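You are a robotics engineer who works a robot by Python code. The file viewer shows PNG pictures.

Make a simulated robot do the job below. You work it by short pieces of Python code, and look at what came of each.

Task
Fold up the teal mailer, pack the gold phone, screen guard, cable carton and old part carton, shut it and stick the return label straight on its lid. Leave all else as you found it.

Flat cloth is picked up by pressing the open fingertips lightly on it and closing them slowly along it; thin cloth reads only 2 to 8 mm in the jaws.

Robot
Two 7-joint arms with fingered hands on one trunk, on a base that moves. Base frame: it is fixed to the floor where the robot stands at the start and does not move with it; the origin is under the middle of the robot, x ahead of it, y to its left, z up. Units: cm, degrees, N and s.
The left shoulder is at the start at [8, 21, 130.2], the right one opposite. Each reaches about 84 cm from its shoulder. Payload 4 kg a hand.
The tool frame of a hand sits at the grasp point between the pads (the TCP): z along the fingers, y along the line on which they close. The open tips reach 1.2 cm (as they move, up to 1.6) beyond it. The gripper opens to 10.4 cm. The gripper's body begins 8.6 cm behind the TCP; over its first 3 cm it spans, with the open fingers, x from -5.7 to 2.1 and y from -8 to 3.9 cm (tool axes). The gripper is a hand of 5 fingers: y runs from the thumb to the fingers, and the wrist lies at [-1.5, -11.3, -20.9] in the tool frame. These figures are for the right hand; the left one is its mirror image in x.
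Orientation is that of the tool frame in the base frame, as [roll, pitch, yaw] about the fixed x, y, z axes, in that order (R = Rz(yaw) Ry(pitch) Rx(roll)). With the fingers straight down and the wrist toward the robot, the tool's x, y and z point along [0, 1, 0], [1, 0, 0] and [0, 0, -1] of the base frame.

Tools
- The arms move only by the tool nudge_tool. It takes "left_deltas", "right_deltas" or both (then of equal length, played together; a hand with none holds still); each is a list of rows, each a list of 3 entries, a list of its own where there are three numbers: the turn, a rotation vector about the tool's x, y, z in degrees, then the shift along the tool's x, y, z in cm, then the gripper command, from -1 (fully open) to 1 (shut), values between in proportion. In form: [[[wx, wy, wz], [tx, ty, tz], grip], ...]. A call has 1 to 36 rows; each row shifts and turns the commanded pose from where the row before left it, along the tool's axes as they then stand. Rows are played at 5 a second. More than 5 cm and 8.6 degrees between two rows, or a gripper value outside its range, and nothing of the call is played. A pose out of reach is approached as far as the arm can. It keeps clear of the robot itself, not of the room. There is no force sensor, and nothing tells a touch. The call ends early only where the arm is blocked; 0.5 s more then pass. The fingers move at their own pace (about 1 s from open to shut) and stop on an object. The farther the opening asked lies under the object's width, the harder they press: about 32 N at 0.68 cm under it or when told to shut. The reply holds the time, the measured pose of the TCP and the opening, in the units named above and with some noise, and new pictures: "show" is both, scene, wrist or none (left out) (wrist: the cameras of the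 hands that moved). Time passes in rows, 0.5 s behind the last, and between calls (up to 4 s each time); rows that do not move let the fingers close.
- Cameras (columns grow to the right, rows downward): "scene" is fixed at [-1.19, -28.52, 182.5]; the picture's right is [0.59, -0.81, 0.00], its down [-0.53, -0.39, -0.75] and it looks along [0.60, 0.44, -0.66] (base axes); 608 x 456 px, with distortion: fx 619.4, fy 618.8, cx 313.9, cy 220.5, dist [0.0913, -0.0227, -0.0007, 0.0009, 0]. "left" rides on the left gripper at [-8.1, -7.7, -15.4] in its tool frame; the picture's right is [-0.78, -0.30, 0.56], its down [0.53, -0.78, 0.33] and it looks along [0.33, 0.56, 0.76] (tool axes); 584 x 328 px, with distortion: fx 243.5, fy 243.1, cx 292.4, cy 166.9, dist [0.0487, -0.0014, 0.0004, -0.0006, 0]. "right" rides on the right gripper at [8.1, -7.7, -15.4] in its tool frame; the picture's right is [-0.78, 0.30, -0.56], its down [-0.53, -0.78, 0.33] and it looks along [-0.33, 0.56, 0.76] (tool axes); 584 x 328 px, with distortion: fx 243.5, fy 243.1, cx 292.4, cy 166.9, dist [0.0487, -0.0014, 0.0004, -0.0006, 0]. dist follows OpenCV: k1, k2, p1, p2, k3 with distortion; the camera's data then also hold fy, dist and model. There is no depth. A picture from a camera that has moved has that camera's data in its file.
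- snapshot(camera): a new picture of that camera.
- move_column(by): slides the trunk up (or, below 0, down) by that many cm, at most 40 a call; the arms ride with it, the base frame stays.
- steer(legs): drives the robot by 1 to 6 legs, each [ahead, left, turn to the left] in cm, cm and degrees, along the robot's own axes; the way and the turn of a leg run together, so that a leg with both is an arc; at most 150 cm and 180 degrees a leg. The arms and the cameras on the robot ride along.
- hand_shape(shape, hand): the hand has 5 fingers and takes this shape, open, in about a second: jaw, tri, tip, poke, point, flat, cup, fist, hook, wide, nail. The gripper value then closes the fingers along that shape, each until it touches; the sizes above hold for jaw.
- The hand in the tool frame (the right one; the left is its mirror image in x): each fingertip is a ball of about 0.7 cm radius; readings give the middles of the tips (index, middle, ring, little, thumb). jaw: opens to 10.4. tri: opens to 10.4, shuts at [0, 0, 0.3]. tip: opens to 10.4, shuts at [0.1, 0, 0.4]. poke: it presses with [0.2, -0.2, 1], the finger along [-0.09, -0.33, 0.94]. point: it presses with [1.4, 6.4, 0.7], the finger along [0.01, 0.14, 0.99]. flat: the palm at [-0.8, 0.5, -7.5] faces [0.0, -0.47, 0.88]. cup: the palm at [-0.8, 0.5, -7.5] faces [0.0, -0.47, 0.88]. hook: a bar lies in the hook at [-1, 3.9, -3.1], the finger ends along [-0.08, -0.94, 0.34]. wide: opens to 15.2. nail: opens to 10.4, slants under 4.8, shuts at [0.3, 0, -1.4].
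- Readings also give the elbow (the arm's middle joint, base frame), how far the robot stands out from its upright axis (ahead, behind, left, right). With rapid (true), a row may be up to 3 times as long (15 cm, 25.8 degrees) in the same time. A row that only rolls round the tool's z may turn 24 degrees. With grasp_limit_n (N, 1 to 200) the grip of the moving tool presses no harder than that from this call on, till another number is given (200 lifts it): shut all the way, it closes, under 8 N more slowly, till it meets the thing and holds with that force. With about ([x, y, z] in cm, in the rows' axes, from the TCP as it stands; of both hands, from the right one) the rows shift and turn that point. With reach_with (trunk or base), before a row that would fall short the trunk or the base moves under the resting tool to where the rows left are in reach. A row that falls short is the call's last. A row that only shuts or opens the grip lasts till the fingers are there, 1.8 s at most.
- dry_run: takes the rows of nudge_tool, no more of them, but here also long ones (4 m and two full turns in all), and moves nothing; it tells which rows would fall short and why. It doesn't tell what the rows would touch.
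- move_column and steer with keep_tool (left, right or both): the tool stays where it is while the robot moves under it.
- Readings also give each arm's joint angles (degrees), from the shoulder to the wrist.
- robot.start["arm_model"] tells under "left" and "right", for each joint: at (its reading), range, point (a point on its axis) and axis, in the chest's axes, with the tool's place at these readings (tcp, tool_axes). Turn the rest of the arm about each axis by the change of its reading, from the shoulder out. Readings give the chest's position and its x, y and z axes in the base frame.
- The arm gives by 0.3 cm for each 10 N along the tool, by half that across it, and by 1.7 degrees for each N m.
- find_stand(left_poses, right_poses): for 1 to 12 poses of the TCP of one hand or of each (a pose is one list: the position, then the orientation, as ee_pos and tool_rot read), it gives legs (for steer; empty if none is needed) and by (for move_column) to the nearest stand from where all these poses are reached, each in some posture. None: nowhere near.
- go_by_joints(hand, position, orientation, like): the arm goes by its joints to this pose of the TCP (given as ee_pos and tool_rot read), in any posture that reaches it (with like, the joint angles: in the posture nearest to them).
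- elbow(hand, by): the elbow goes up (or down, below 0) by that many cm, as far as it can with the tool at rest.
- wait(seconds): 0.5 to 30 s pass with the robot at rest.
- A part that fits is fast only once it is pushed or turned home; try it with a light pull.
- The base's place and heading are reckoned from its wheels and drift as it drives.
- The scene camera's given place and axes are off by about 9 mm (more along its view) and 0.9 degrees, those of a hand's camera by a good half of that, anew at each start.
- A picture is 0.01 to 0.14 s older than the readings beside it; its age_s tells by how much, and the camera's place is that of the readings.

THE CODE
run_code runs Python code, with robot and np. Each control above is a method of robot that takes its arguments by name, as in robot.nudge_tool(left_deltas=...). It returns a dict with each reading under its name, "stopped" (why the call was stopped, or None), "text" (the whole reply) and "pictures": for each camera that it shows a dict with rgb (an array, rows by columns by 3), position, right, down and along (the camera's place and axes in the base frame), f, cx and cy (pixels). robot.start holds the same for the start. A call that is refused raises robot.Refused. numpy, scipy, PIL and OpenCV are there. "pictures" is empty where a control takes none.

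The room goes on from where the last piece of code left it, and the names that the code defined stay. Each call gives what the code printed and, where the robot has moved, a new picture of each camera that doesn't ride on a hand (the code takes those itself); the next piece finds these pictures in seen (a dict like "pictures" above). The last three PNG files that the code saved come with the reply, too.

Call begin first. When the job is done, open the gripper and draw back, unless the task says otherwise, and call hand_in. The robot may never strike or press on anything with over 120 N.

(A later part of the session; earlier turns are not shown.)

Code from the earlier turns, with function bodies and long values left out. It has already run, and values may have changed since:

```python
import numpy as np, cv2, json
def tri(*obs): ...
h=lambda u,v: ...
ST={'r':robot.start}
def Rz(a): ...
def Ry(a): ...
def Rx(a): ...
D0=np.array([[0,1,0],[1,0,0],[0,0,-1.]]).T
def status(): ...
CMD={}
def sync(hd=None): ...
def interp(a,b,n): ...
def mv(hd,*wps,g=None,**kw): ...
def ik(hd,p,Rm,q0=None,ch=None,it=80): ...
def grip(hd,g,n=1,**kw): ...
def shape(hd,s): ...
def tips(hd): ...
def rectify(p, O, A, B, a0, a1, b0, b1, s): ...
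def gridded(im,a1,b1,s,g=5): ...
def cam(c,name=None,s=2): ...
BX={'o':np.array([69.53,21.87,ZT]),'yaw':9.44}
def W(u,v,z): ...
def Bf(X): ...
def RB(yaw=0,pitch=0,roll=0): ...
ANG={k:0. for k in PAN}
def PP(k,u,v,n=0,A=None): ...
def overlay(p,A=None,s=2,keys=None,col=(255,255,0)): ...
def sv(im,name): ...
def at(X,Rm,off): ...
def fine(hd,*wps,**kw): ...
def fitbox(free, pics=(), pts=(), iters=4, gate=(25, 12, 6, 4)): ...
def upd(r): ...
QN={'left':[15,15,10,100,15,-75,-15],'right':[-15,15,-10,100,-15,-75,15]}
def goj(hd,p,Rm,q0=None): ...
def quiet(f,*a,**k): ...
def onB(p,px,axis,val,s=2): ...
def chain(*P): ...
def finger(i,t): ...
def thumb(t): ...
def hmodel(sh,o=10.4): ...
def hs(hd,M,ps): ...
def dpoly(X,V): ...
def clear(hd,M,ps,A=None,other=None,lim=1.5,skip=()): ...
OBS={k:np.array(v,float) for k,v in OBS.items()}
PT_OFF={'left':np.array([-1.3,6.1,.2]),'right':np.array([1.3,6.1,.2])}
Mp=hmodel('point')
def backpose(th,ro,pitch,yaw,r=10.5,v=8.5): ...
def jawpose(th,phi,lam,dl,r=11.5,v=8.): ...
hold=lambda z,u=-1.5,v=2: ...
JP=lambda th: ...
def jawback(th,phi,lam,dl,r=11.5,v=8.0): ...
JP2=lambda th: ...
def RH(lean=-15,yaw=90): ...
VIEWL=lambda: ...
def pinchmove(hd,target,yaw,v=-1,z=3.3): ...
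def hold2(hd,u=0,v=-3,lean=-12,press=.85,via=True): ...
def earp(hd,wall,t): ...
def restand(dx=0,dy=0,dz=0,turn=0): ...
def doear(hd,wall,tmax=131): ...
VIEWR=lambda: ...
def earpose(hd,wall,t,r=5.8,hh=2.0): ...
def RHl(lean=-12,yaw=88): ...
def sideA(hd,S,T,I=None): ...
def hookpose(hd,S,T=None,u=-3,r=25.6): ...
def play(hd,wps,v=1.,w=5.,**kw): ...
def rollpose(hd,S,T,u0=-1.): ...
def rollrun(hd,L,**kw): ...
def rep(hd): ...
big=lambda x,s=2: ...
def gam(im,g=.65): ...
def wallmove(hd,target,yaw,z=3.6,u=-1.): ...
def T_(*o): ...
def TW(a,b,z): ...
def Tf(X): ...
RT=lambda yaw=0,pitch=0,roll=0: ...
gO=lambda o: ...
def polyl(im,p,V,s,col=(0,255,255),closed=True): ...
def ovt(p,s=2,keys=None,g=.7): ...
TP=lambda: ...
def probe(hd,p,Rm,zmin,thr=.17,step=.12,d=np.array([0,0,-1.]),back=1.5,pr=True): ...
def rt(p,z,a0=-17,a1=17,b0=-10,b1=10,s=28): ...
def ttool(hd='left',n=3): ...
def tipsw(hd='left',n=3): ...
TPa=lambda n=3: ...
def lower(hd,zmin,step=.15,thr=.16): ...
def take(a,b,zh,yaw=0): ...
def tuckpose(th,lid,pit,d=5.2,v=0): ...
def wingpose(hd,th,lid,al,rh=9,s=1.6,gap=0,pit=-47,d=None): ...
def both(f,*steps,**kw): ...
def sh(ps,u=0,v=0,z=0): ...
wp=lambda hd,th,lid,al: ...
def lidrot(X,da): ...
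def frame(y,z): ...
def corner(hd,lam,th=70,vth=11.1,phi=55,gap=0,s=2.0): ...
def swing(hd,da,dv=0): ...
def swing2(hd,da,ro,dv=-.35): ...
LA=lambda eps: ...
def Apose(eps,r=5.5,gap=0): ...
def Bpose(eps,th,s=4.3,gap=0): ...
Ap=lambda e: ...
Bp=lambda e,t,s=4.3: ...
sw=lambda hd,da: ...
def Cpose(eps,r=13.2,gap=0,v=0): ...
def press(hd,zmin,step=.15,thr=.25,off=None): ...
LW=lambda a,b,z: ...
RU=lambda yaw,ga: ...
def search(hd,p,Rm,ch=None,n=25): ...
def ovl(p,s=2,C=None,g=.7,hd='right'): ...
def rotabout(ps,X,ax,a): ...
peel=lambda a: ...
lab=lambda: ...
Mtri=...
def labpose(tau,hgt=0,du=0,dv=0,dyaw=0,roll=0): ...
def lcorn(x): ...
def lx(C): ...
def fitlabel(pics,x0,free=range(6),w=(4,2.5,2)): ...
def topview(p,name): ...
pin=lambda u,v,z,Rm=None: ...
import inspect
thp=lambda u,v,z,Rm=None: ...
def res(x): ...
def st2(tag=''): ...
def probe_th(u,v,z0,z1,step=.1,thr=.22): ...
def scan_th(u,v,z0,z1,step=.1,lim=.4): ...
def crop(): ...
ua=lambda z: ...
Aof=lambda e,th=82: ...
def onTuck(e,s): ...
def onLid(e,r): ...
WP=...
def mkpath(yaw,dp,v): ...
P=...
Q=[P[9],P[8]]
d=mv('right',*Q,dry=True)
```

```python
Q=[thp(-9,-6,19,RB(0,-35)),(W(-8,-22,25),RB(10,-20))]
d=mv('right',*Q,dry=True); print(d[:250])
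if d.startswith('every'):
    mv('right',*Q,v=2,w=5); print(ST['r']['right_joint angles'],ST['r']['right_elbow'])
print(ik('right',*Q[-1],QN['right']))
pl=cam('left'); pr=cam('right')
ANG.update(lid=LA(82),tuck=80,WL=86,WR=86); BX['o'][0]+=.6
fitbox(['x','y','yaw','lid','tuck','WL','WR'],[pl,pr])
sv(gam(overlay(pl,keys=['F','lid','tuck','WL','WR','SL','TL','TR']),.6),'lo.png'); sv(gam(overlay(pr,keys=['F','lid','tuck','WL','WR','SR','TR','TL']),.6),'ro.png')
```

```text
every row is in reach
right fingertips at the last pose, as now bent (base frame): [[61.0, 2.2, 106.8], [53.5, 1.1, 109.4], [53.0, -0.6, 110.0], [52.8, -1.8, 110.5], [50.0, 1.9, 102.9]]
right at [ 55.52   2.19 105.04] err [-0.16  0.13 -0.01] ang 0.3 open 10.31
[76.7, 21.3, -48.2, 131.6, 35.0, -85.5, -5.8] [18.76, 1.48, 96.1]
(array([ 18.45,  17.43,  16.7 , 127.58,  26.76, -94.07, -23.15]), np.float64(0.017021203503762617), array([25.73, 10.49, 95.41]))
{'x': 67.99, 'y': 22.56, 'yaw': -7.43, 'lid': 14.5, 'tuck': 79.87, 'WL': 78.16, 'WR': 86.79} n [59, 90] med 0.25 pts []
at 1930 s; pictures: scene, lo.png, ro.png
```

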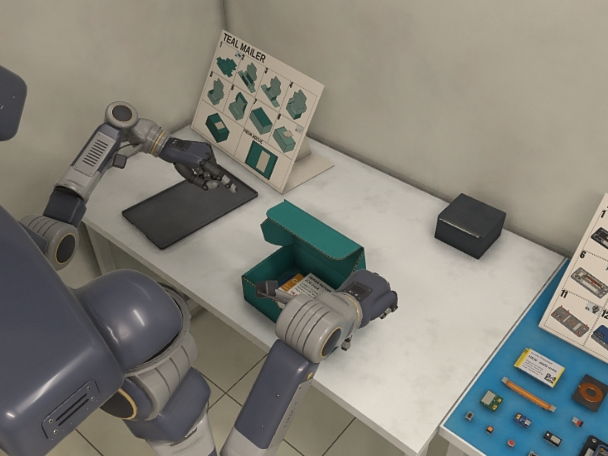

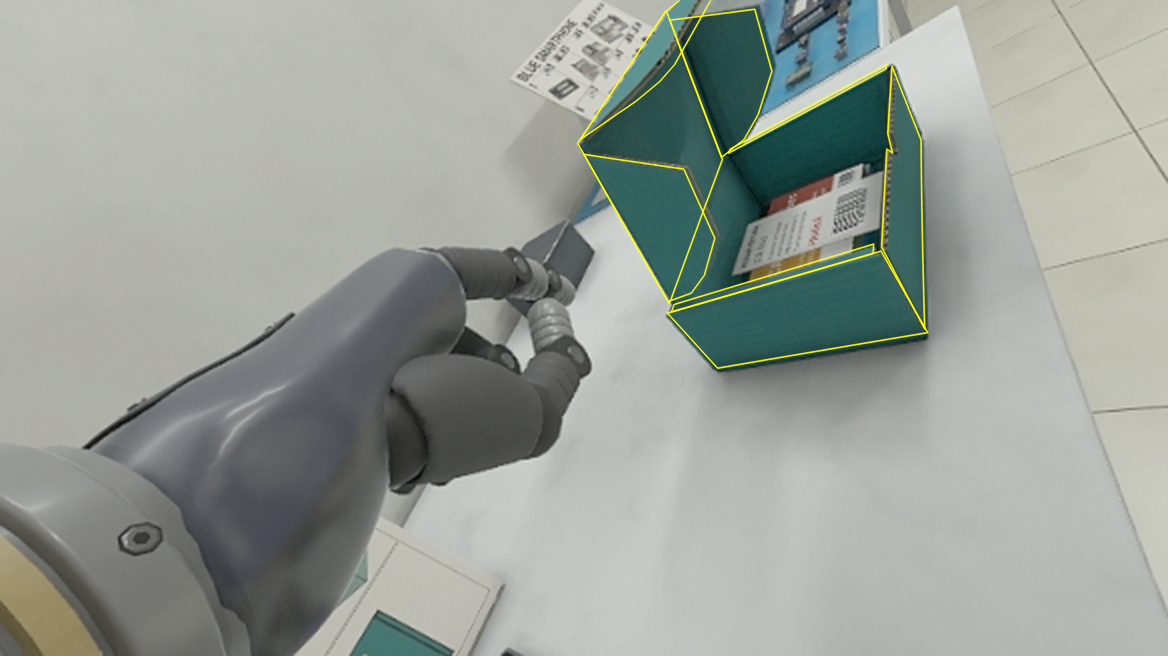

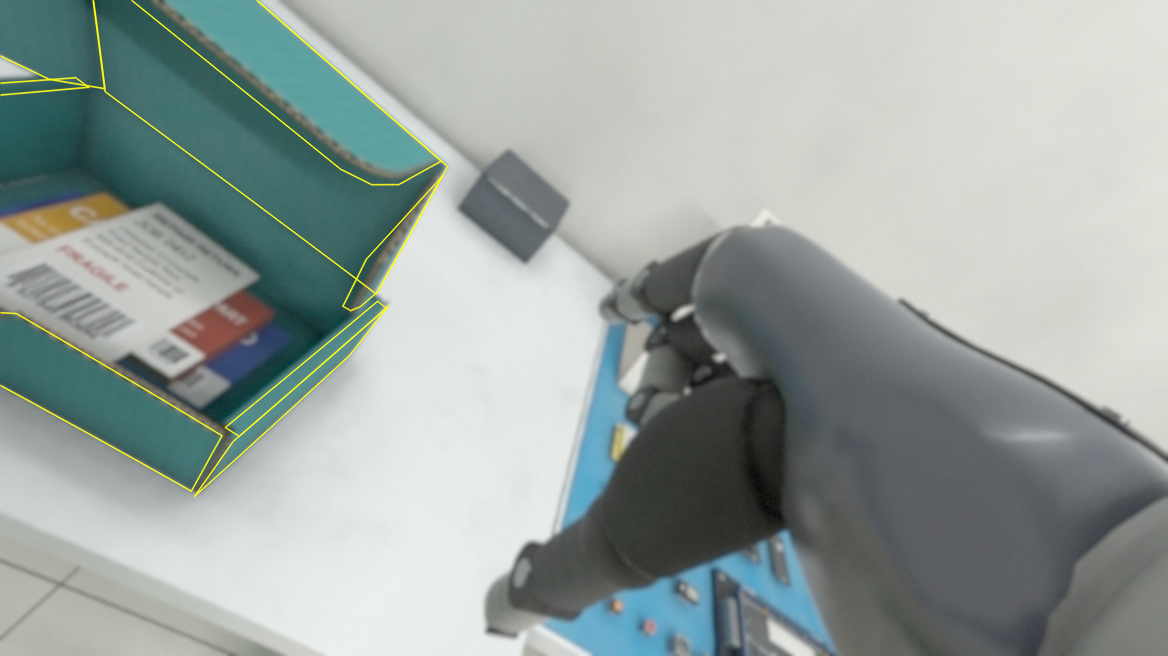

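```python
ANG['tuck']=75; Rb_=Rz(BX['yaw'])
q=(W(-2,-28,32),RB(15,-10)); d=mv('right',q,dry=True); print(d[:100])
if d.startswith('every'): quiet(mv,'right',q,v=2.5); print(ST['r']['right_joint angles'])
goj('right',W(-2,-27,32),RB(15,-10)); shape('right','point')
Aof=lambda e:{**ANG,'lid':LA(e)}
def lidp(e,r,pit,yaw=10,v=-1,gap=0): return at(PP('lid',14.75+r,v,.85+gap,Aof(e)),RB(yaw,pit),PT_OFF['right'])
S=[(78,8,-50,10,-1,9),(78,8,-50,10,-1,2),(78,8,-50),(90,8.5,-46),(102,9,-40),(114,9.5,-33),(126,10,-26),(132,10,-24)]
for s_ in S: print(s_,np.round(Bf(PP('lid',14.75+s_[1],0,.85,Aof(s_[0]))),1),clear('right',Mp,lidp(*s_),A=Aof(s_[0]),lim=1.2))
pre=(W(-10,-12,26),RB(15,-35))
print([clear('right',Mp,x,lim=1.5) for x in interp(CMD['right'],pre,4)+interp(pre,lidp(*S[0]),4)])
print(mv('right',pre,*[lidp(*s_) for s_ in S],dry=True))
```

```text
every row is in reach
right fingertips at the last pose, as now bent (base frame): [[67.9, -4.2, 112
[64.9, 57.0, -36.6, 103.4, 55.6, -93.2, -2.5]
like [  23.74   50.79   14.37  100.02   21.48 -111.73  -28.58] 0.00018285013325862568 [ 39.34   3.93 104.22]
right [ 62.6   -3.98 112.1 ] [-11.4, 76.8, 64.1, 104.2, -29.3, -111.5, -71.5] [45.9, 19.24, 116.95]
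(78, 8, -50, 10, -1, 9) [ 5.2 -0.  15.2] {}
(78, 8, -50, 10, -1, 2) [ 5.2 -0.  15.2] {}
(78, 8, -50) [ 5.2 -0.  15.2] {'lid': (0.0, (1, 6, 0))}
(90, 8.5, -46) [ 6.9 -0.  16. ] {'lid': (-0.0, (1, 6, 0))}
(102, 9, -40) [ 8.8 -0.  16.5] {'lid': (-0.0, (1, 6, 0))}
(114, 9.5, -33) [10.8  0.  16.6] {'lid': (-0.1, (1, 6, 0))}
(126, 10, -26) [12.9 -0.  16.1] {'lid': (-0.1, (1, 6, 0))}
(132, 10, -24) [13.8  0.  15.5] {'lid': (-0.1, (1, 6, 0))}
[{}, {}, {}, {}, {}, {}, {}, {}]
every row is in reach
right fingertips at the last pose, as now bent (base frame): [[81.4, 19.7, 95.4], [73.0, 17.1, 97.6], [72.6, 15.6, 98.3], [72.5, 14.3, 98.3], [77.7, 20.1, 96.9]]
at 1938 s; pictures: scene
```

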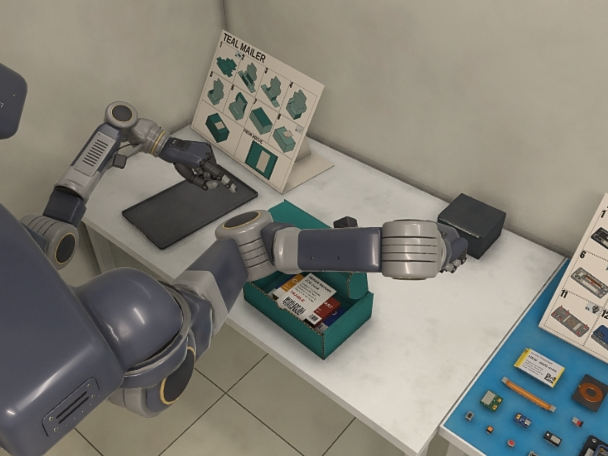

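```python
q=(W(-2,-24,31),RB(15,-35)); d=mv('right',q,dry=True); print(d[:100])
if d.startswith('every'): quiet(mv,'right',q,v=2.5,w=4); status()
r=upd(robot.elbow(hand='right',by=-12)); upd(robot.wait(seconds=.5)); sync('right'); status()
print(ik('right',*q,QN['right']))
print(mv('right',pre,*[lidp(*s_) for s_ in S],dry=True))
```

```text
every row is in reach
right fingertips at the last pose, as now bent (base frame): [[67.7, 1.0, 114.
left [71.44, 51.01, 97.07] [154.4, -0.7, 22.1] point open 0.01 q [23.1, 45.4, -7.9, 60.4, 68.1, -91.2, -75.3] elb [35.93, 61.5, 101.95]
right [62.8, -1.01, 111.15] [145.2, 0.0, 97.4] point open 0.01 q [-21.1, 71.6, 84.6, 118.7, -0.4, -105.2, -80.6] elb [43.71, 23.65, 114.84]
base [9.64, 32.07, 0.5] chest [12.42, 32.39, 124.66] t 1939.9
left [71.45, 50.99, 97.05] [154.4, -0.7, 22.1] point open 0.01 q [23.0, 45.3, -7.9, 60.2, 68.1, -91.1, -75.5] elb [35.94, 61.52, 102.12]
right [62.92, -1.06, 111.02] [145.3, 0.0, 97.4] point open 0.01 q [-11.9, 44.4, 63.0, 118.5, 23.0, -99.5, -52.8] elb [37.18, 17.42, 102.39]
base [9.64, 32.07, 0.5] chest [12.34, 32.22, 124.85] t 1941.7
(array([ 23.46,  27.63,  17.17, 114.52,  40.06, -83.52, -31.55]), np.float64(0.005159679235054103), array([30.28,  7.89, 97.31]))
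every row is in reach
right fingertips at the last pose, as now bent (base frame): [[81.3, 19.9, 95.4], [73.0, 17.2, 98.1], [72.5, 15.7, 98.5], [72.4, 14.5, 98.9], [77.5, 20.2, 96.9]]
at 1942 s; pictures: scene
```

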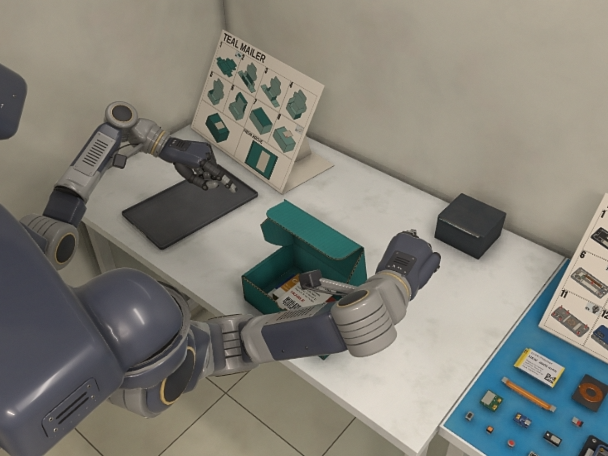

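```python
r=upd(robot.elbow(hand='right',by=-8)); upd(robot.wait(seconds=.5)); sync('right'); print(ST['r']['right_joint angles'],ST['r']['right_elbow'])
Q=[pre]+[lidp(*s_) for s_ in S]
d=mv('right',*Q,dry=True); print(d[:100]); assert d.startswith('every')
quiet(mv,'right',Q[0],Q[1],v=2,w=5); print(ST['r']['right_joint angles'],ST['r']['right_elbow'])
d=mv('right',*Q[2:],dry=True); print(d[:100]); assert d.startswith('every')
quiet(mv,'right',Q[2],v=1.2); quiet(mv,'right',*Q[3:8],v=.5,w=2.5); print(ST['r']['right_joint angles'],ST['r']['right_elbow'])
sv(gam(overlay(cam('left'),Aof(126),keys=['F','lid','tuck','WL','WR','SL','TL','TR']),.6),'lo.png')
upd(robot.wait(seconds=1.5))
quiet(mv,'right',Q[6],Q[5],Q[4],v=.6,w=3)
pl=cam('left'); sv(gam(big(pl),.6),'l.png')
```

```text
STOPPED: [('right hand out of reach, approached as far as the arm can', 'row 1')]
[26.0, 26.1, 14.1, 118.4, 40.7, -84.4, -29.2] [28.64, 6.67, 96.94]
every row is in reach
right fingertips at the last pose, as now bent (base frame): [[81.4, 19.9, 95.
[28.7, -23.7, -31.1, 99.0, -8.6, 9.3, -3.8] [5.74, 16.46, 97.85]
right hand would fall short: row 8, 9 (row 8: joint 5 at its end (1 is at the shoulder); short by 1.
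Traceback (most recent call last):
  File "code230", line 5, in <module>
    d=mv('right',*Q[2:],dry=True); print(d[:100]); assert d.startswith('every')
                                                          ~~~~~~~~~~~~^^^^^^^^^
AssertionError
at 1948 s; pictures: scene
```

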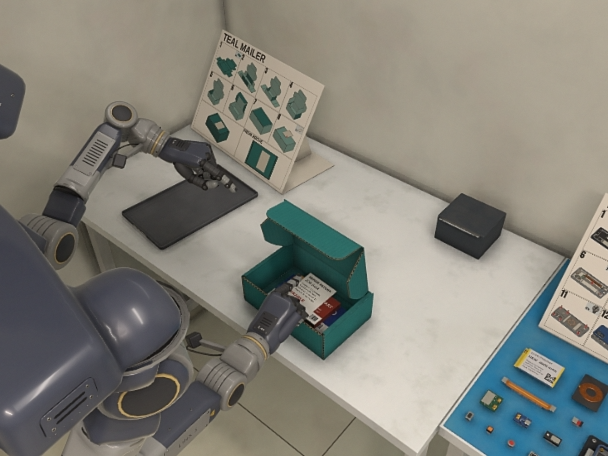

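```python
for p0_,p1_,r0,r1 in [(-50,-50,8,11),(-50,-45,8,11),(-40,-30,7,10),(-35,-25,6.5,10)]:
    S2=[(78,r0,p0_,10,-1,9),(78,r0,p0_,10,-1,2)]+[(e,r0+(r1-r0)*f,p0_+(p1_-p0_)*f) for e,f in zip([78,90,102,114,126,130],[0,.2,.45,.7,.95,1])]
    Q=[lidp(*s_) for s_ in S2]
    print((p0_,p1_),mv('right',*Q,*Q[::-1][1:],dry=True)[:110].split('\n')[0],[{k:v for k,v in clear('right',Mp,q,A=Aof(s_[0]),lim=1.).items() if k!='lid'} for q,s_ in zip(Q,S2)])
```

```text
(-50, -50) every row is in reach [{}, {}, {}, {}, {}, {}, {}, {}]
(-50, -45) every row is in reach [{}, {}, {}, {}, {}, {}, {}, {}]
(-40, -30) every row is in reach [{}, {}, {}, {}, {}, {}, {}, {}]
(-35, -25) every row is in reach [{}, {}, {}, {}, {}, {}, {}, {}]
at 1948 s; pictures: scene
```

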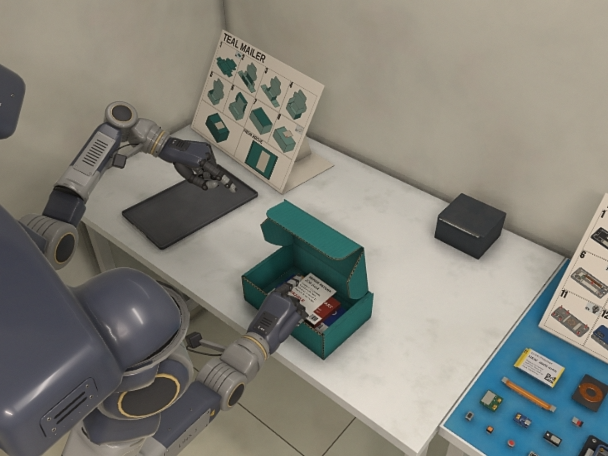

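```python
p0_,p1_,r0,r1=(-38,-28,7.3,10.5)
S2=[(78,r0,p0_,10,-1,9),(78,r0,p0_,10,-1,2)]+[(e,r0+(r1-r0)*f,p0_+(p1_-p0_)*f) for e,f in zip([78,90,102,114,126,130],[0,.2,.45,.7,.95,1])]
Q=[lidp(*s_) for s_ in S2]
print([{k:v for k,v in clear('right',Mp,q,A=Aof(s_[0]),lim=1.).items() if k!='lid'} for q,s_ in zip(Q,S2)])
d=mv('right',*Q,*Q[::-1][1:],dry=True); assert d.startswith('every'),d
quiet(mv,'right',Q[0],Q[1],v=1.2,w=4); print(ST['r']['right_joint angles'])
d=mv('right',*Q[2:],dry=True); assert d.startswith('every'),d
quiet(mv,'right',*Q[2:],v=.5,w=2.5); print(ST['r']['right_joint angles'],ST['r']['right_elbow'])
sv(gam(overlay(cam('left'),Aof(130),keys=['F','lid','tuck','WL','WR','SL','TL','TR']),.6),'lo.png')
upd(robot.wait(seconds=1.5))
quiet(mv,'right',Q[6],Q[5],Q[4],Q[3],v=.6,w=3)
pl=cam('left'); sv(gam(big(pl),.6),'l.png')
```

```text
[{}, {}, {}, {}, {}, {}, {}, {}]
[53.7, -9.2, -59.4, 100.9, -15.8, -20.4, 8.1]
[37.1, 33.8, -64.0, 88.1, -5.8, -45.2, 39.8] [29.82, 0.09, 99.1]
at 1961 s; pictures: scene, lo.png, l.png
```

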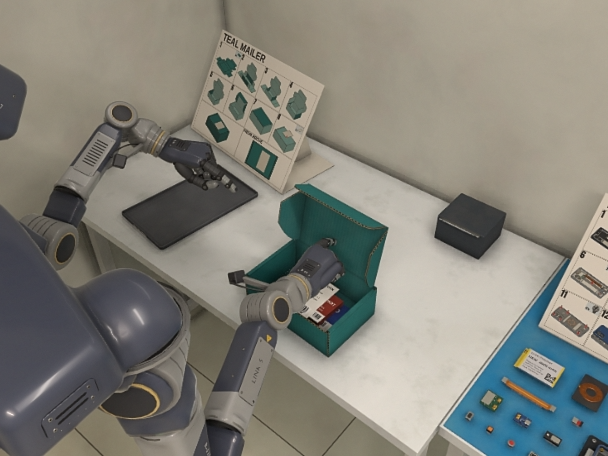

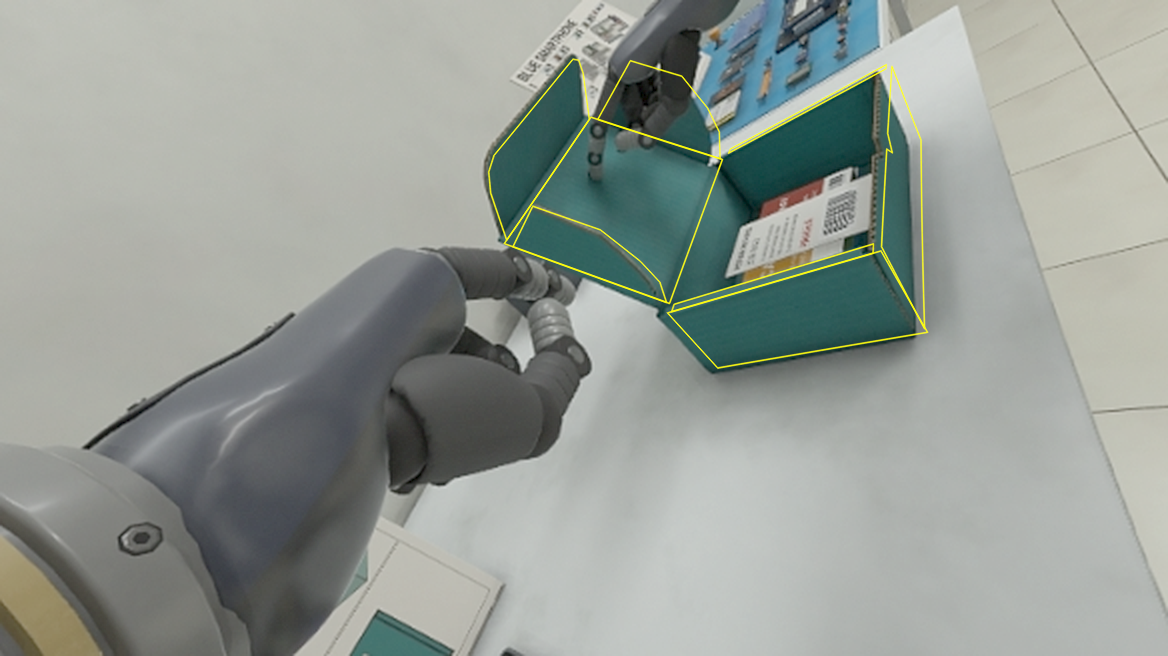

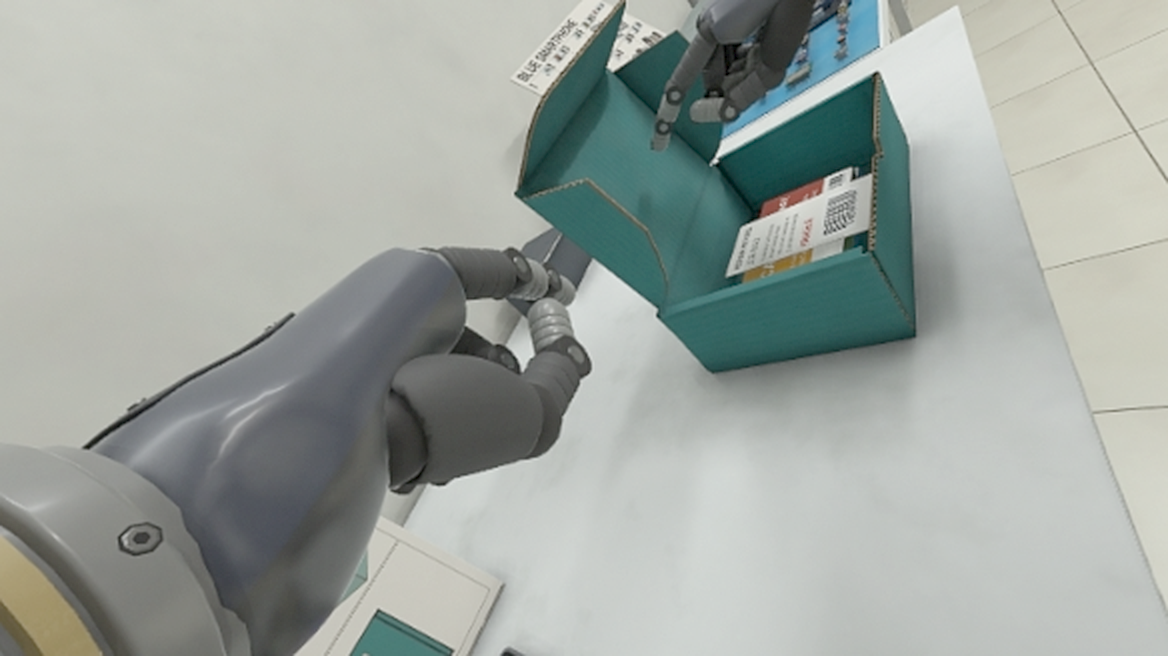

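```python
ANG.update(lid=LA(110)); BX['o'][0]+=.7
q=(W(-3,-2,20),RB(30,-10)); d=mv('right',q,dry=True); print(d[:100]); print([clear('right',Mp,x,lim=1.5) for x in interp(CMD['right'],q,4)])
assert d.startswith('every'); quiet(mv,'right',q,v=1.5,w=5)
pl=cam('left'); pr=cam('right')
fitbox(['x','y','yaw','lid','tuck','WL','WR'],[pl,pr])
sv(gam(overlay(pl,keys=['F','lid','tuck','WL','WR','SL','TL','TR']),.6),'lo.png'); sv(gam(overlay(pr,keys=['F','lid','tuck','WL','WR','SR','TR','TL']),.6),'ro.png')
print(ST['r']['right_joint angles'])
for yaw in (90,):
    for z in (4,14): print(ik('right',W(0,0,z),RB(yaw,0),QN['right']),clear('right',Mtri,(W(0,0,z),RB(yaw,0)),lim=2))
```

```text
every row is in reach
right fingertips at the last pose, as now bent (base frame): [[70.7, 24.7, 101
[{}, {}, {}, {}]
{'x': 68.94, 'y': 22.8, 'yaw': -6.62, 'lid': -9.9, 'tuck': 74.68, 'WL': 78.58, 'WR': 79.83} n [102, 152] med 0.35 pts []
[44.5, 48.4, -67.2, 106.9, 34.6, -72.7, 19.6]
(array([  5.34,  46.57,  -9.35,  45.37,  43.9 , -85.74, -82.72]), np.float64(0.007526725346927195), array([ 39.17,  10.18, 102.49])) {'tuck': (-1.1, (-2, -11, -21)), 'WR': (-0.3, (-2, -11, -21))}
(array([  5.48,  51.59,  -8.14,  56.32,  44.1 , -98.3 , -72.82]), np.float64(0.0003839692906584924), array([ 41.03,  10.02, 104.34])) {'tuck': (-0.6, (-4, -2, -11))}
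at 1963 s; pictures: scene, lo.png, ro.png
```

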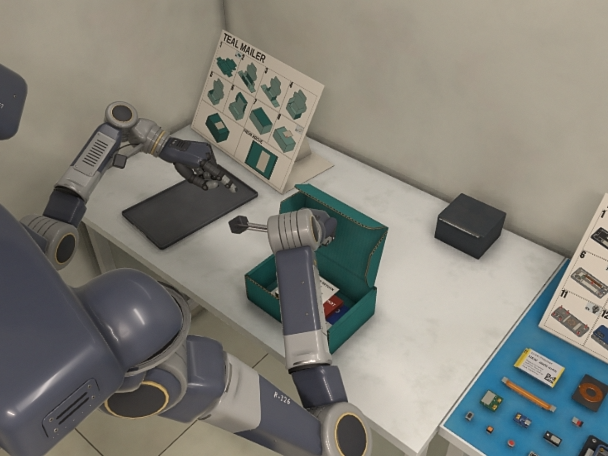

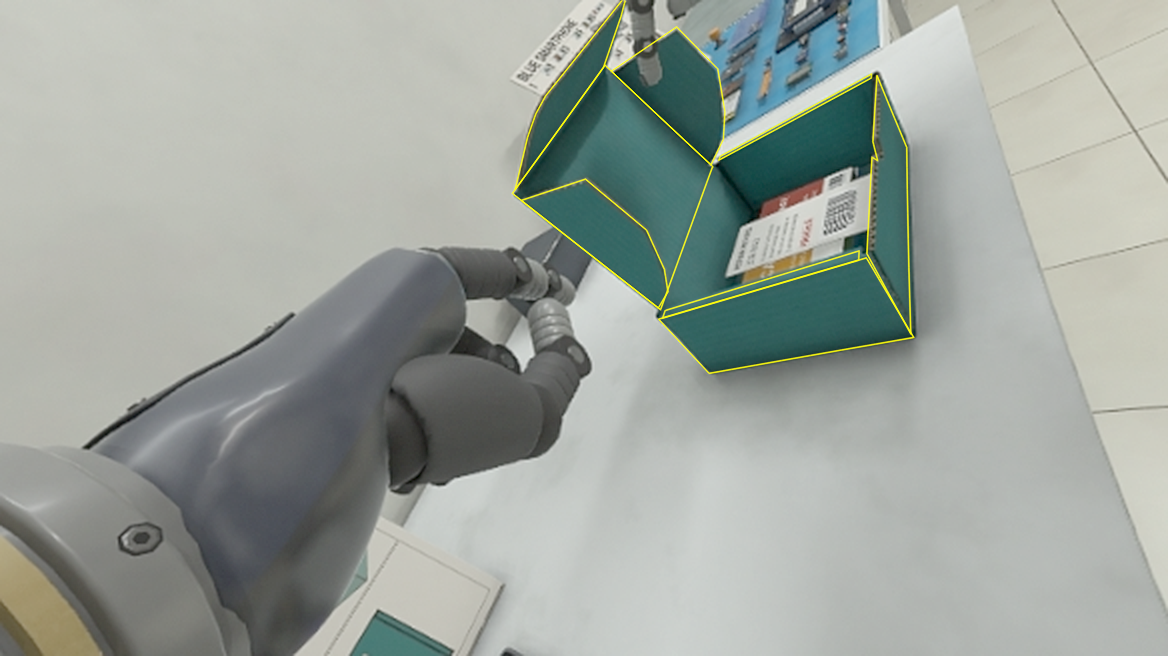

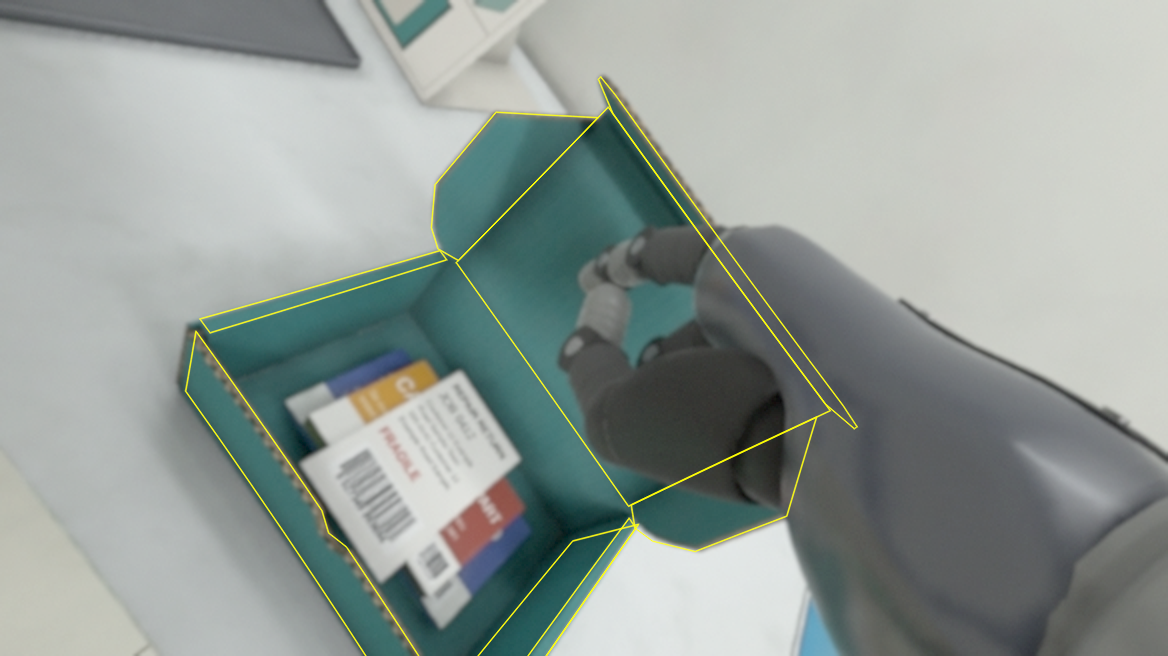

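```python
Rb_=Rz(BX['yaw'])
sv(gridded(gam(rectify(pr,W(0,0,3.65),Rb_[:,0],Rb_[:,1],-9,9,-11,11,45),.7),9,11,45,1),'t1.png')
sv(gridded(gam(rectify(pl,W(0,0,3.65),Rb_[:,0],Rb_[:,1],-9,9,-11,11,45),.7),9,11,45,1),'t2.png')
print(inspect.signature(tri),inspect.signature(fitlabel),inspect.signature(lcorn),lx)
for a,b in [((460,369),(726,276)),((521,461),(741,226))]:
    print(np.round(Bf(tri([(pr,h(*a)),(pl,h(*b))])[0] if isinstance(tri([(pr,h(*a)),(pl,h(*b))]),tuple) else tri([(pr,h(*a)),(pl,h(*b))])),2))
```

```text
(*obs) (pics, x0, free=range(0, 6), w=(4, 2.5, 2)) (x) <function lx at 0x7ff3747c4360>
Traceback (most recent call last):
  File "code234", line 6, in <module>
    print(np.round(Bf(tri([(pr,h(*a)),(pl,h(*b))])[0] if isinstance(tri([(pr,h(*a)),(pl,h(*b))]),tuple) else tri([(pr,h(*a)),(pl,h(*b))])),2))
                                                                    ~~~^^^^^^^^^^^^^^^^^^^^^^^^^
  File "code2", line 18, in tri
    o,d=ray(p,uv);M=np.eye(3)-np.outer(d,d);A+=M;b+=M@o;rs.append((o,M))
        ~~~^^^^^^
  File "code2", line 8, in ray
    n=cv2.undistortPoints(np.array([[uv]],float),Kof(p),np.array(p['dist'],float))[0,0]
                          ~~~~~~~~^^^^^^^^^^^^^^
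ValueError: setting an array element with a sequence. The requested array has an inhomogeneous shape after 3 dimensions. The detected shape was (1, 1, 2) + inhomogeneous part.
at 1963 s; pictures: t1.png, t2.png
```

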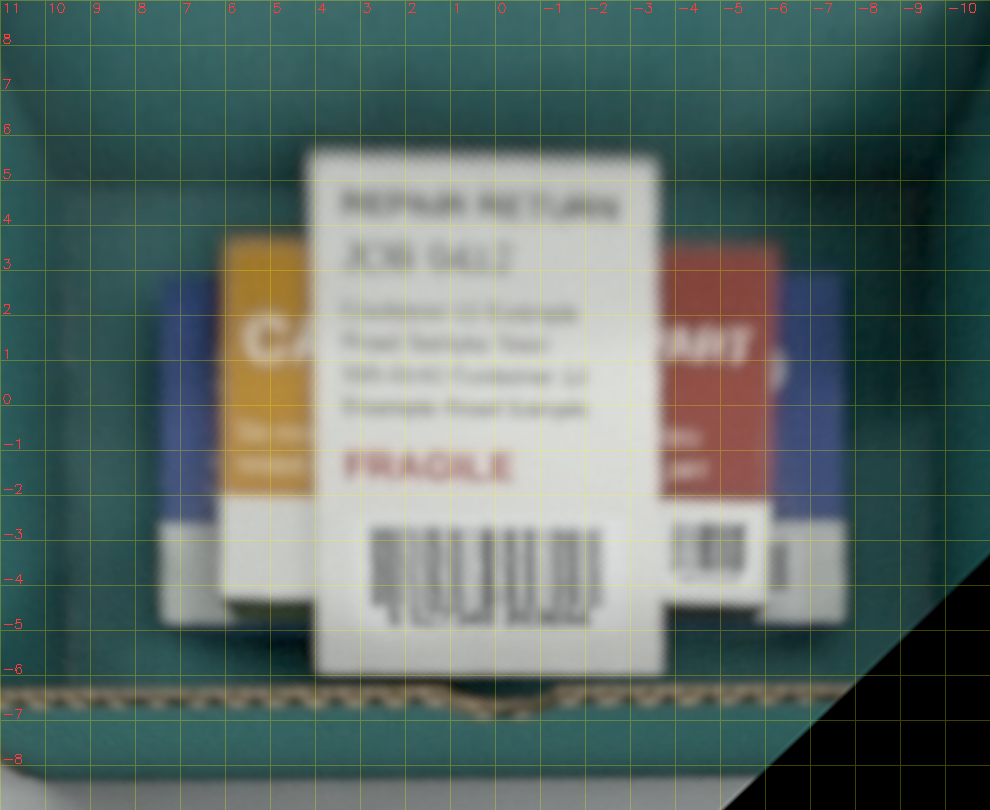

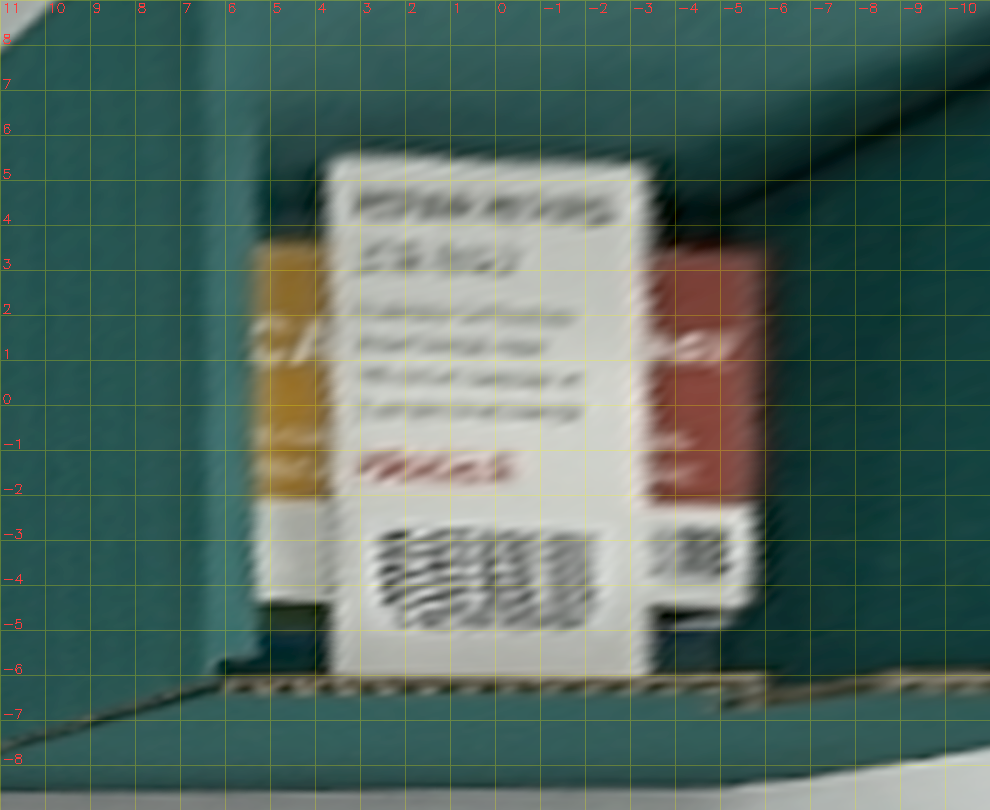

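```python
for a,b in [((460,369),(726,276)),((521,461),(741,226))]:
    t=tri((pr,h(*a)),(pl,h(*b))); print(np.round(Bf(t[0] if isinstance(t,tuple) else t),2))
M9=hmodel('tip',9.0); M86=hmodel('tip',8.6)
for v in (-5,-0.5): print('straddle',v,clear('right',M9,(W(-.35,v,3.8),RB(0,-.8)),lim=1.5))
for z in (8,12,16): print('straddle z',z,clear('right',M9,(W(-.35,-5,z),RB(0,-.8)),lim=1.5))
def RPn(hd,lean,yaw=0,tilt=0):
    return Rz(BX['yaw']+yaw)@Ry(-lean)@Rx(tilt)@Rz(90 if hd=='right' else -90)@D0
for hd in ('right','left'):
  for lean in (0,12,20):
    for vc in (3.0,4.0):
        ps=at(W(-.2,vc,3.6),RPn(hd,lean),[0,0,.3])
        print(hd,lean,vc,clear(hd,M86,ps,lim=1.5),ik(hd,*ps,QN[hd])[:2])
print(np.round(Bf(TW(0,0,0)),1),OBS['tray'].round(1))
```

```text
[5.18 4.1  4.08]
[ 5.45 -3.74  3.48]
straddle -5 {'F': (0.4, (0, -6, -2)), 'B': (1.5, (0, 6, -2)), 'TR': (1.2, (-4, 2, -5)), 'IR': (1.2, (-4, 2, -5))}
straddle -0.5 {'F': (0.4, (0, -6, -2)), 'B': (1.5, (0, 6, -2))}
straddle z 8 {'F': (1.0, (0, -5, 0)), 'WR': (1.5, (-4, 2, -8))}
straddle z 12 {}
straddle z 16 {'tuck': (1.0, (-1, 4, -8))}
right 0 3.0 {'tuck': (-1.8, (-2, -11, -21)), 'TL': (1.3, (1, 5, -4)), 'IL': (1.3, (1, 5, -4)), 'WR': (0.6, (-2, -11, -21))} (array([  2.25,  47.04, -10.34,  44.51,  44.32, -83.16, -80.05]), np.float64(0.004984225431492784))
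right 0 4.0 {'tuck': (-1.8, (-2, -11, -21)), 'FeL': (0.7, (0, 6, -1)), 'BeL': (1.0, (0, 6, -1)), 'SL': (1.1, (0, 5, -3)), 'TL': (0.4, (1, 5, -4)), 'IL': (0.3, (0, 5, -3)), 'WR': (1.2, (-2, -11, -21))} (array([  1.19,  47.46, -10.65,  43.85,  44.49, -82.23, -79.26]), np.float64(0.004546041689343021))
right 12 3.0 {'TL': (1.3, (1, 5, -4)), 'IL': (1.3, (1, 5, -4))} (array([  3.59,  37.53, -11.85,  59.78,  41.61, -77.23, -82.31]), np.float64(0.001932998790759978))
right 12 4.0 {'FeL': (0.7, (0, 5, -3)), 'BeL': (1.2, (0, 6, -1)), 'SL': (1.1, (1, 5, -4)), 'TL': (0.3, (1, 5, -4)), 'IL': (0.3, (1, 5, -4))} (array([  2.57,  37.94, -12.35,  59.22,  41.58, -76.29, -81.27]), np.float64(0.001465421784167305))
right 20 3.0 {'TL': (1.3, (1, 5, -4)), 'IL': (1.3, (1, 5, -4))} (array([  4.38,  31.71, -12.85,  67.46,  39.83, -71.87, -85.13]), np.float64(0.002740702845181616))
right 20 4.0 {'FeL': (0.7, (0, 5, -3)), 'BeL': (1.3, (0, 5, -1)), 'SL': (1.1, (1, 5, -4)), 'TL': (0.3, (1, 5, -4)), 'IL': (0.3, (1, 5, -4))} (array([  3.38,  32.13, -13.46,  66.92,  39.63, -70.91, -83.91]), np.float64(0.0018551758720264883))
left 0 3.0 {'tuck': (0.9, (2, -11, -21)), 'FeL': (1.5, (0, -6, -2)), 'TL': (1.4, (0, -5, -3)), 'IL': (1.1, (0, -6, -2)), 'WL': (-1.1, (2, -9, -18))} (array([-17.09,  65.33, -12.85,  11.96,  49.49, -71.63, -87.93]), np.float64(0.004649500103089538))
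left 0 4.0 {'FeL': (0.5, (0, -6, -2)), 'BeL': (0.7, (0, -6, -2)), 'SL': (0.9, (0, -6, -2)), 'TL': (0.4, (0, -5, -3)), 'IL': (0.1, (0, -6, -2)), 'WL': (-1.4, (2, -6, -15))} (array([-15.86,  64.34, -12.8 ,  13.89,  49.15, -72.83, -88.02]), np.float64(0.0028549890333492405))
left 12 3.0 {'FeL': (1.5, (0, -6, -2)), 'TL': (1.4, (0, -5, -3)), 'IL': (1.1, (0, -6, -2))} (array([-13.71,  50.67, -16.33,  38.99,  46.31, -69.04, -84.25]), np.float64(0.0049099551816368815))
left 12 4.0 {'FeL': (0.5, (0, -6, -2)), 'BeL': (0.9, (0, -6, -2)), 'SL': (0.9, (0, -6, -2)), 'TL': (0.4, (0, -5, -4)), 'IL': (0.1, (0, -6, -2))} (array([-12.6 ,  50.12, -16.04,  39.93,  46.21, -69.99, -84.98]), np.float64(0.004751461084870714))
left 20 3.0 {'FeL': (1.5, (0, -6, -2)), 'TL': (1.4, (0, -5, -4)), 'IL': (1.1, (0, -6, -2))} (array([-12.19,  43.96, -17.93,  49.44,  44.  , -64.55, -85.15]), np.float64(0.0008984718194353381))
left 20 4.0 {'FeL': (0.5, (0, -6, -2)), 'BeL': (1.2, (0, -6, -2)), 'SL': (0.9, (0, -6, -2)), 'TL': (0.4, (0, -5, -4)), 'IL': (0.1, (0, -6, -2))} (array([-11.09,  43.44, -17.54,  50.26,  44.07, -65.5 , -86.1 ]), np.float64(0.0008328663374850147))
[  3.9  45.  -80. ] [[58.  60.  82.6]
 [93.  56.  82.6]
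 [96.  76.  82.6]
 [60.  82.  82.6]]
at 1963 s; pictures: none, as the robot has not moved
```

```python
q0=(W(-3,-4,17),RB(0,-5)); d=mv('right',q0,dry=True); assert d.startswith('every'),d
quiet(mv,'right',q0,v=1.5,w=5); shape('right','tip'); grip('right',gO(9.0),1,grasp_limit_n=6); upd(robot.wait(seconds=.5))
print(ST['r']['right_opening'],np.round(ttool('right')[[0,4]],2))
RS=RB(0,-.8); Q=[(W(-.25,-5.2,11),RS),(W(-.25,-5.2,5.6),RS),(W(-.25,-5.2,3.85),RS),(W(-.25,-.5,3.9),RS)]
d=mv('right',*Q,dry=True); assert d.startswith('every'),d
quiet(mv,'right',Q[0],v=1.5); quiet(fine,'right',Q[1],v=1)
print(np.round([Bf(t) for t in tips('right')[[0,4]]],2),ST['r']['right_joint angles'])
pr=cam('right'); sv(gam(big(pr),.7),'r.png'); pl=cam('left'); sv(gam(big(pl,4),.7)[100:800,1200:2000],'l.png')
```

```text
9.26 [[ 0.03  4.77  0.44]
 [ 0.03 -5.32  0.25]]
[[ 4.55 -5.19  5.16]
 [-5.54 -5.21  5.21]] [37.3, 38.6, -71.5, 87.1, 9.9, -70.6, 46.0]
at 1974 s; pictures: scene, r.png, l.png
```

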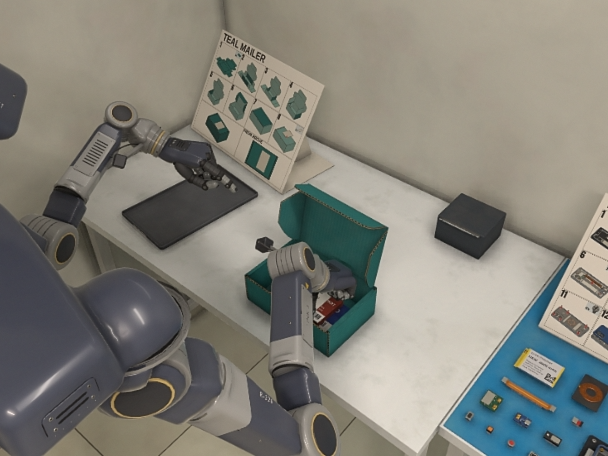

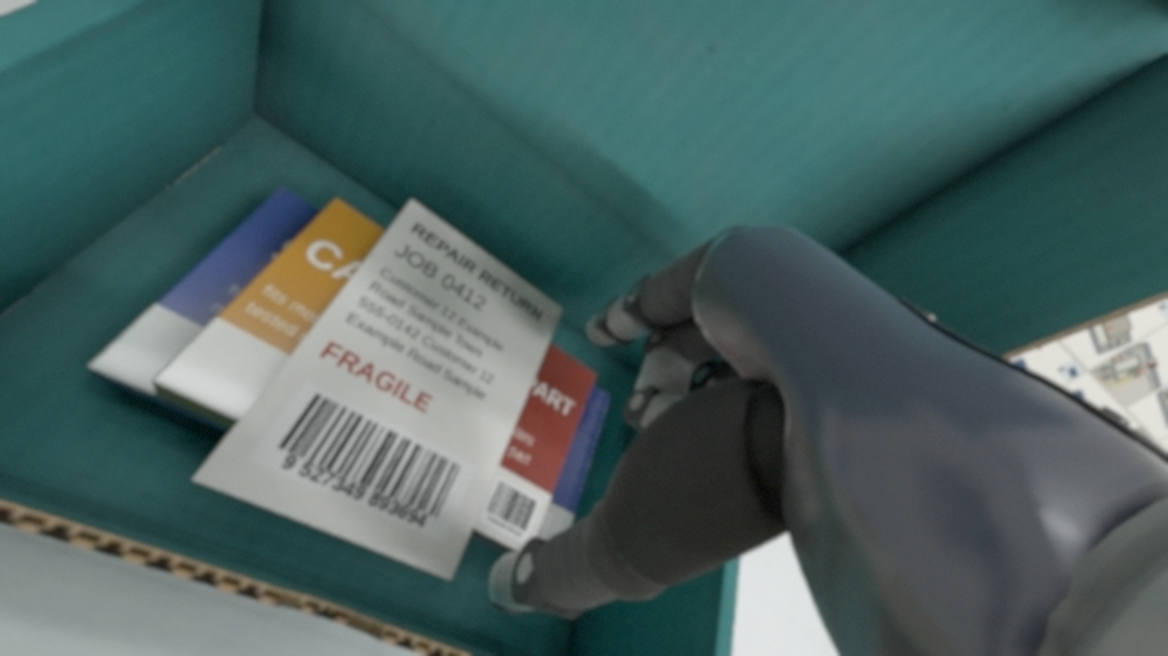

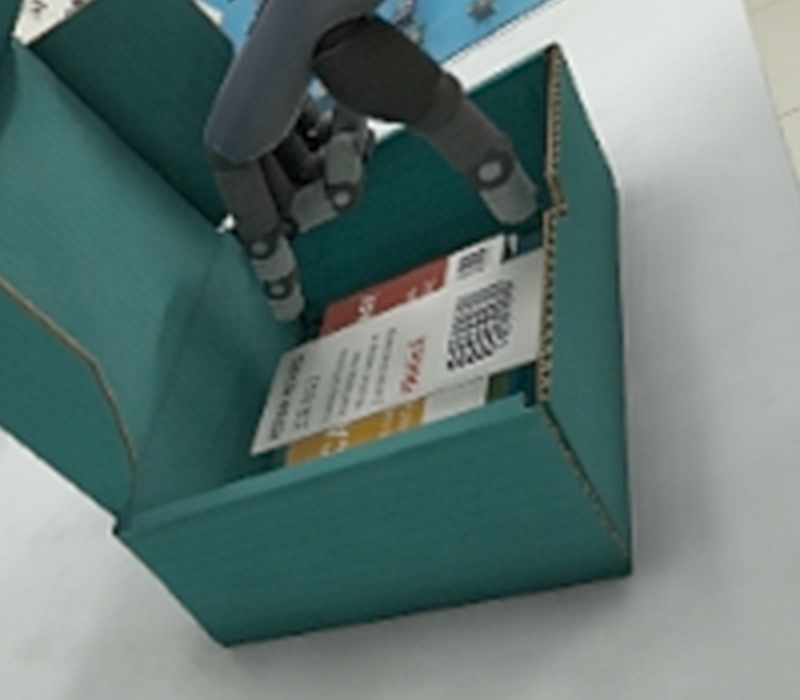

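```python
def t2(tag=''): print(tag,np.round([Bf(t) for t in tips('right')[[0,4]]],2).tolist(),ST['r']['right_opening'])
quiet(mv,'right',(W(-.15,-5.2,3.8),RS),v=.4); t2()
quiet(mv,'right',(W(-.15,-2.9,3.85),RS),v=.15); t2()
pr=cam('right'); sv(gam(big(pr),.7),'r.png')
sv(gridded(gam(rectify(pr,W(0,0,3.65),Rb_[:,0],Rb_[:,1],-9,9,-11,11,45),.7),9,11,45,1),'t1.png')
```

```text
[[4.74, -5.18, 3.4], [-5.35, -5.17, 3.45]] 9.26
 [[4.45, -2.92, 3.27], [-4.7, -2.92, 3.4]] 8.94
at 1979 s; pictures: scene, r.png, t1.png
```

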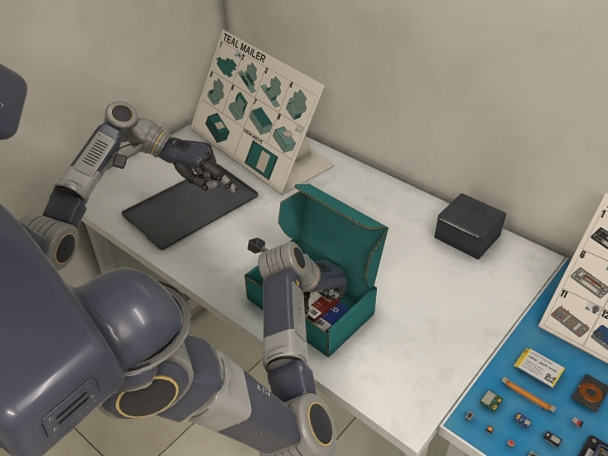

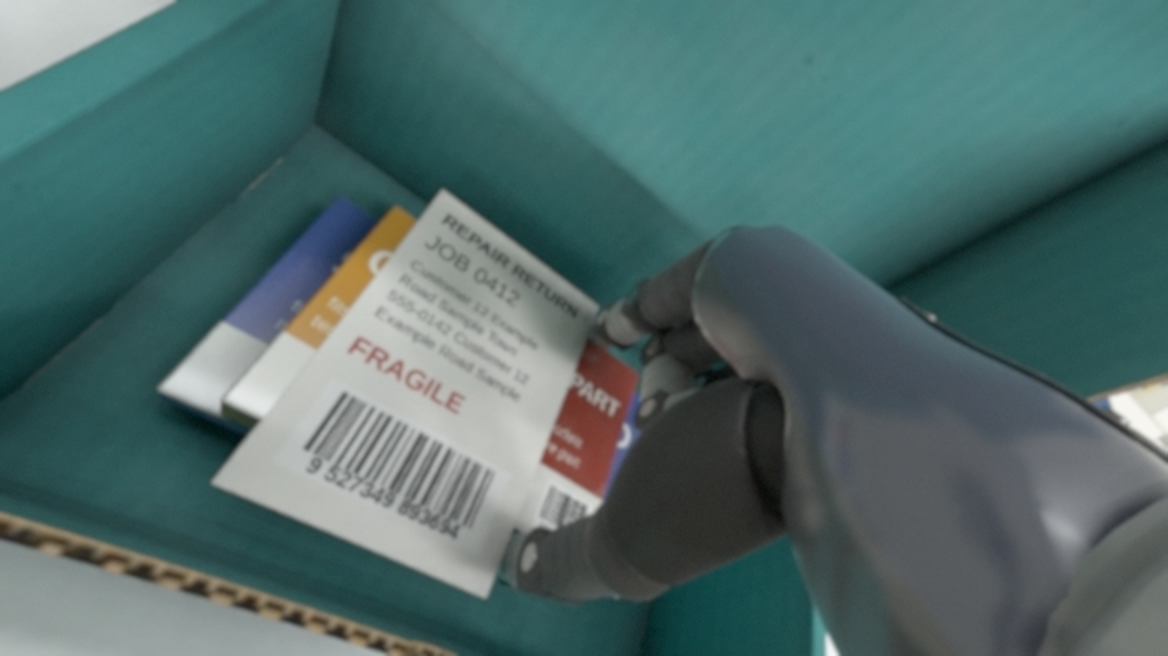

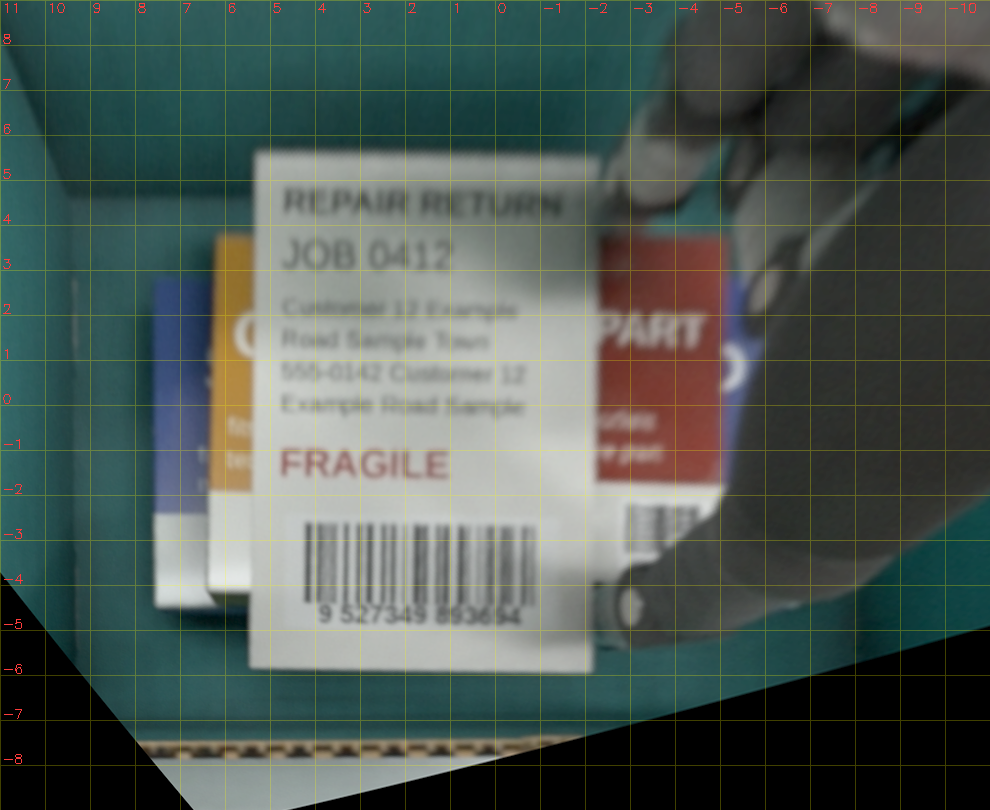

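```python
quiet(mv,'right',(W(-.15,-3.15,3.9),RS),v=.15)
grip('right',gO(9.9),2,grasp_limit_n=6); upd(robot.wait(seconds=.5)); t2()
quiet(mv,'right',(W(-.1,-2.0,4.0),RS),v=.15); t2()
pr=cam('right')
def lview(p,name='t1.png',z=3.65): sv(gridded(gam(rectify(p,W(0,0,z),Rb_[:,0],Rb_[:,1],-9,9,-11,11,45),.7),9,11,45,1),name)
lview(pr)
```

```text
[[5.38, -3.15, 3.79], [-5.73, -3.15, 3.79]] 9.65
 [[5.46, -2.06, 3.73], [-5.65, -2.06, 3.73]] 9.65
at 1983 s; pictures: scene, t1.png
```

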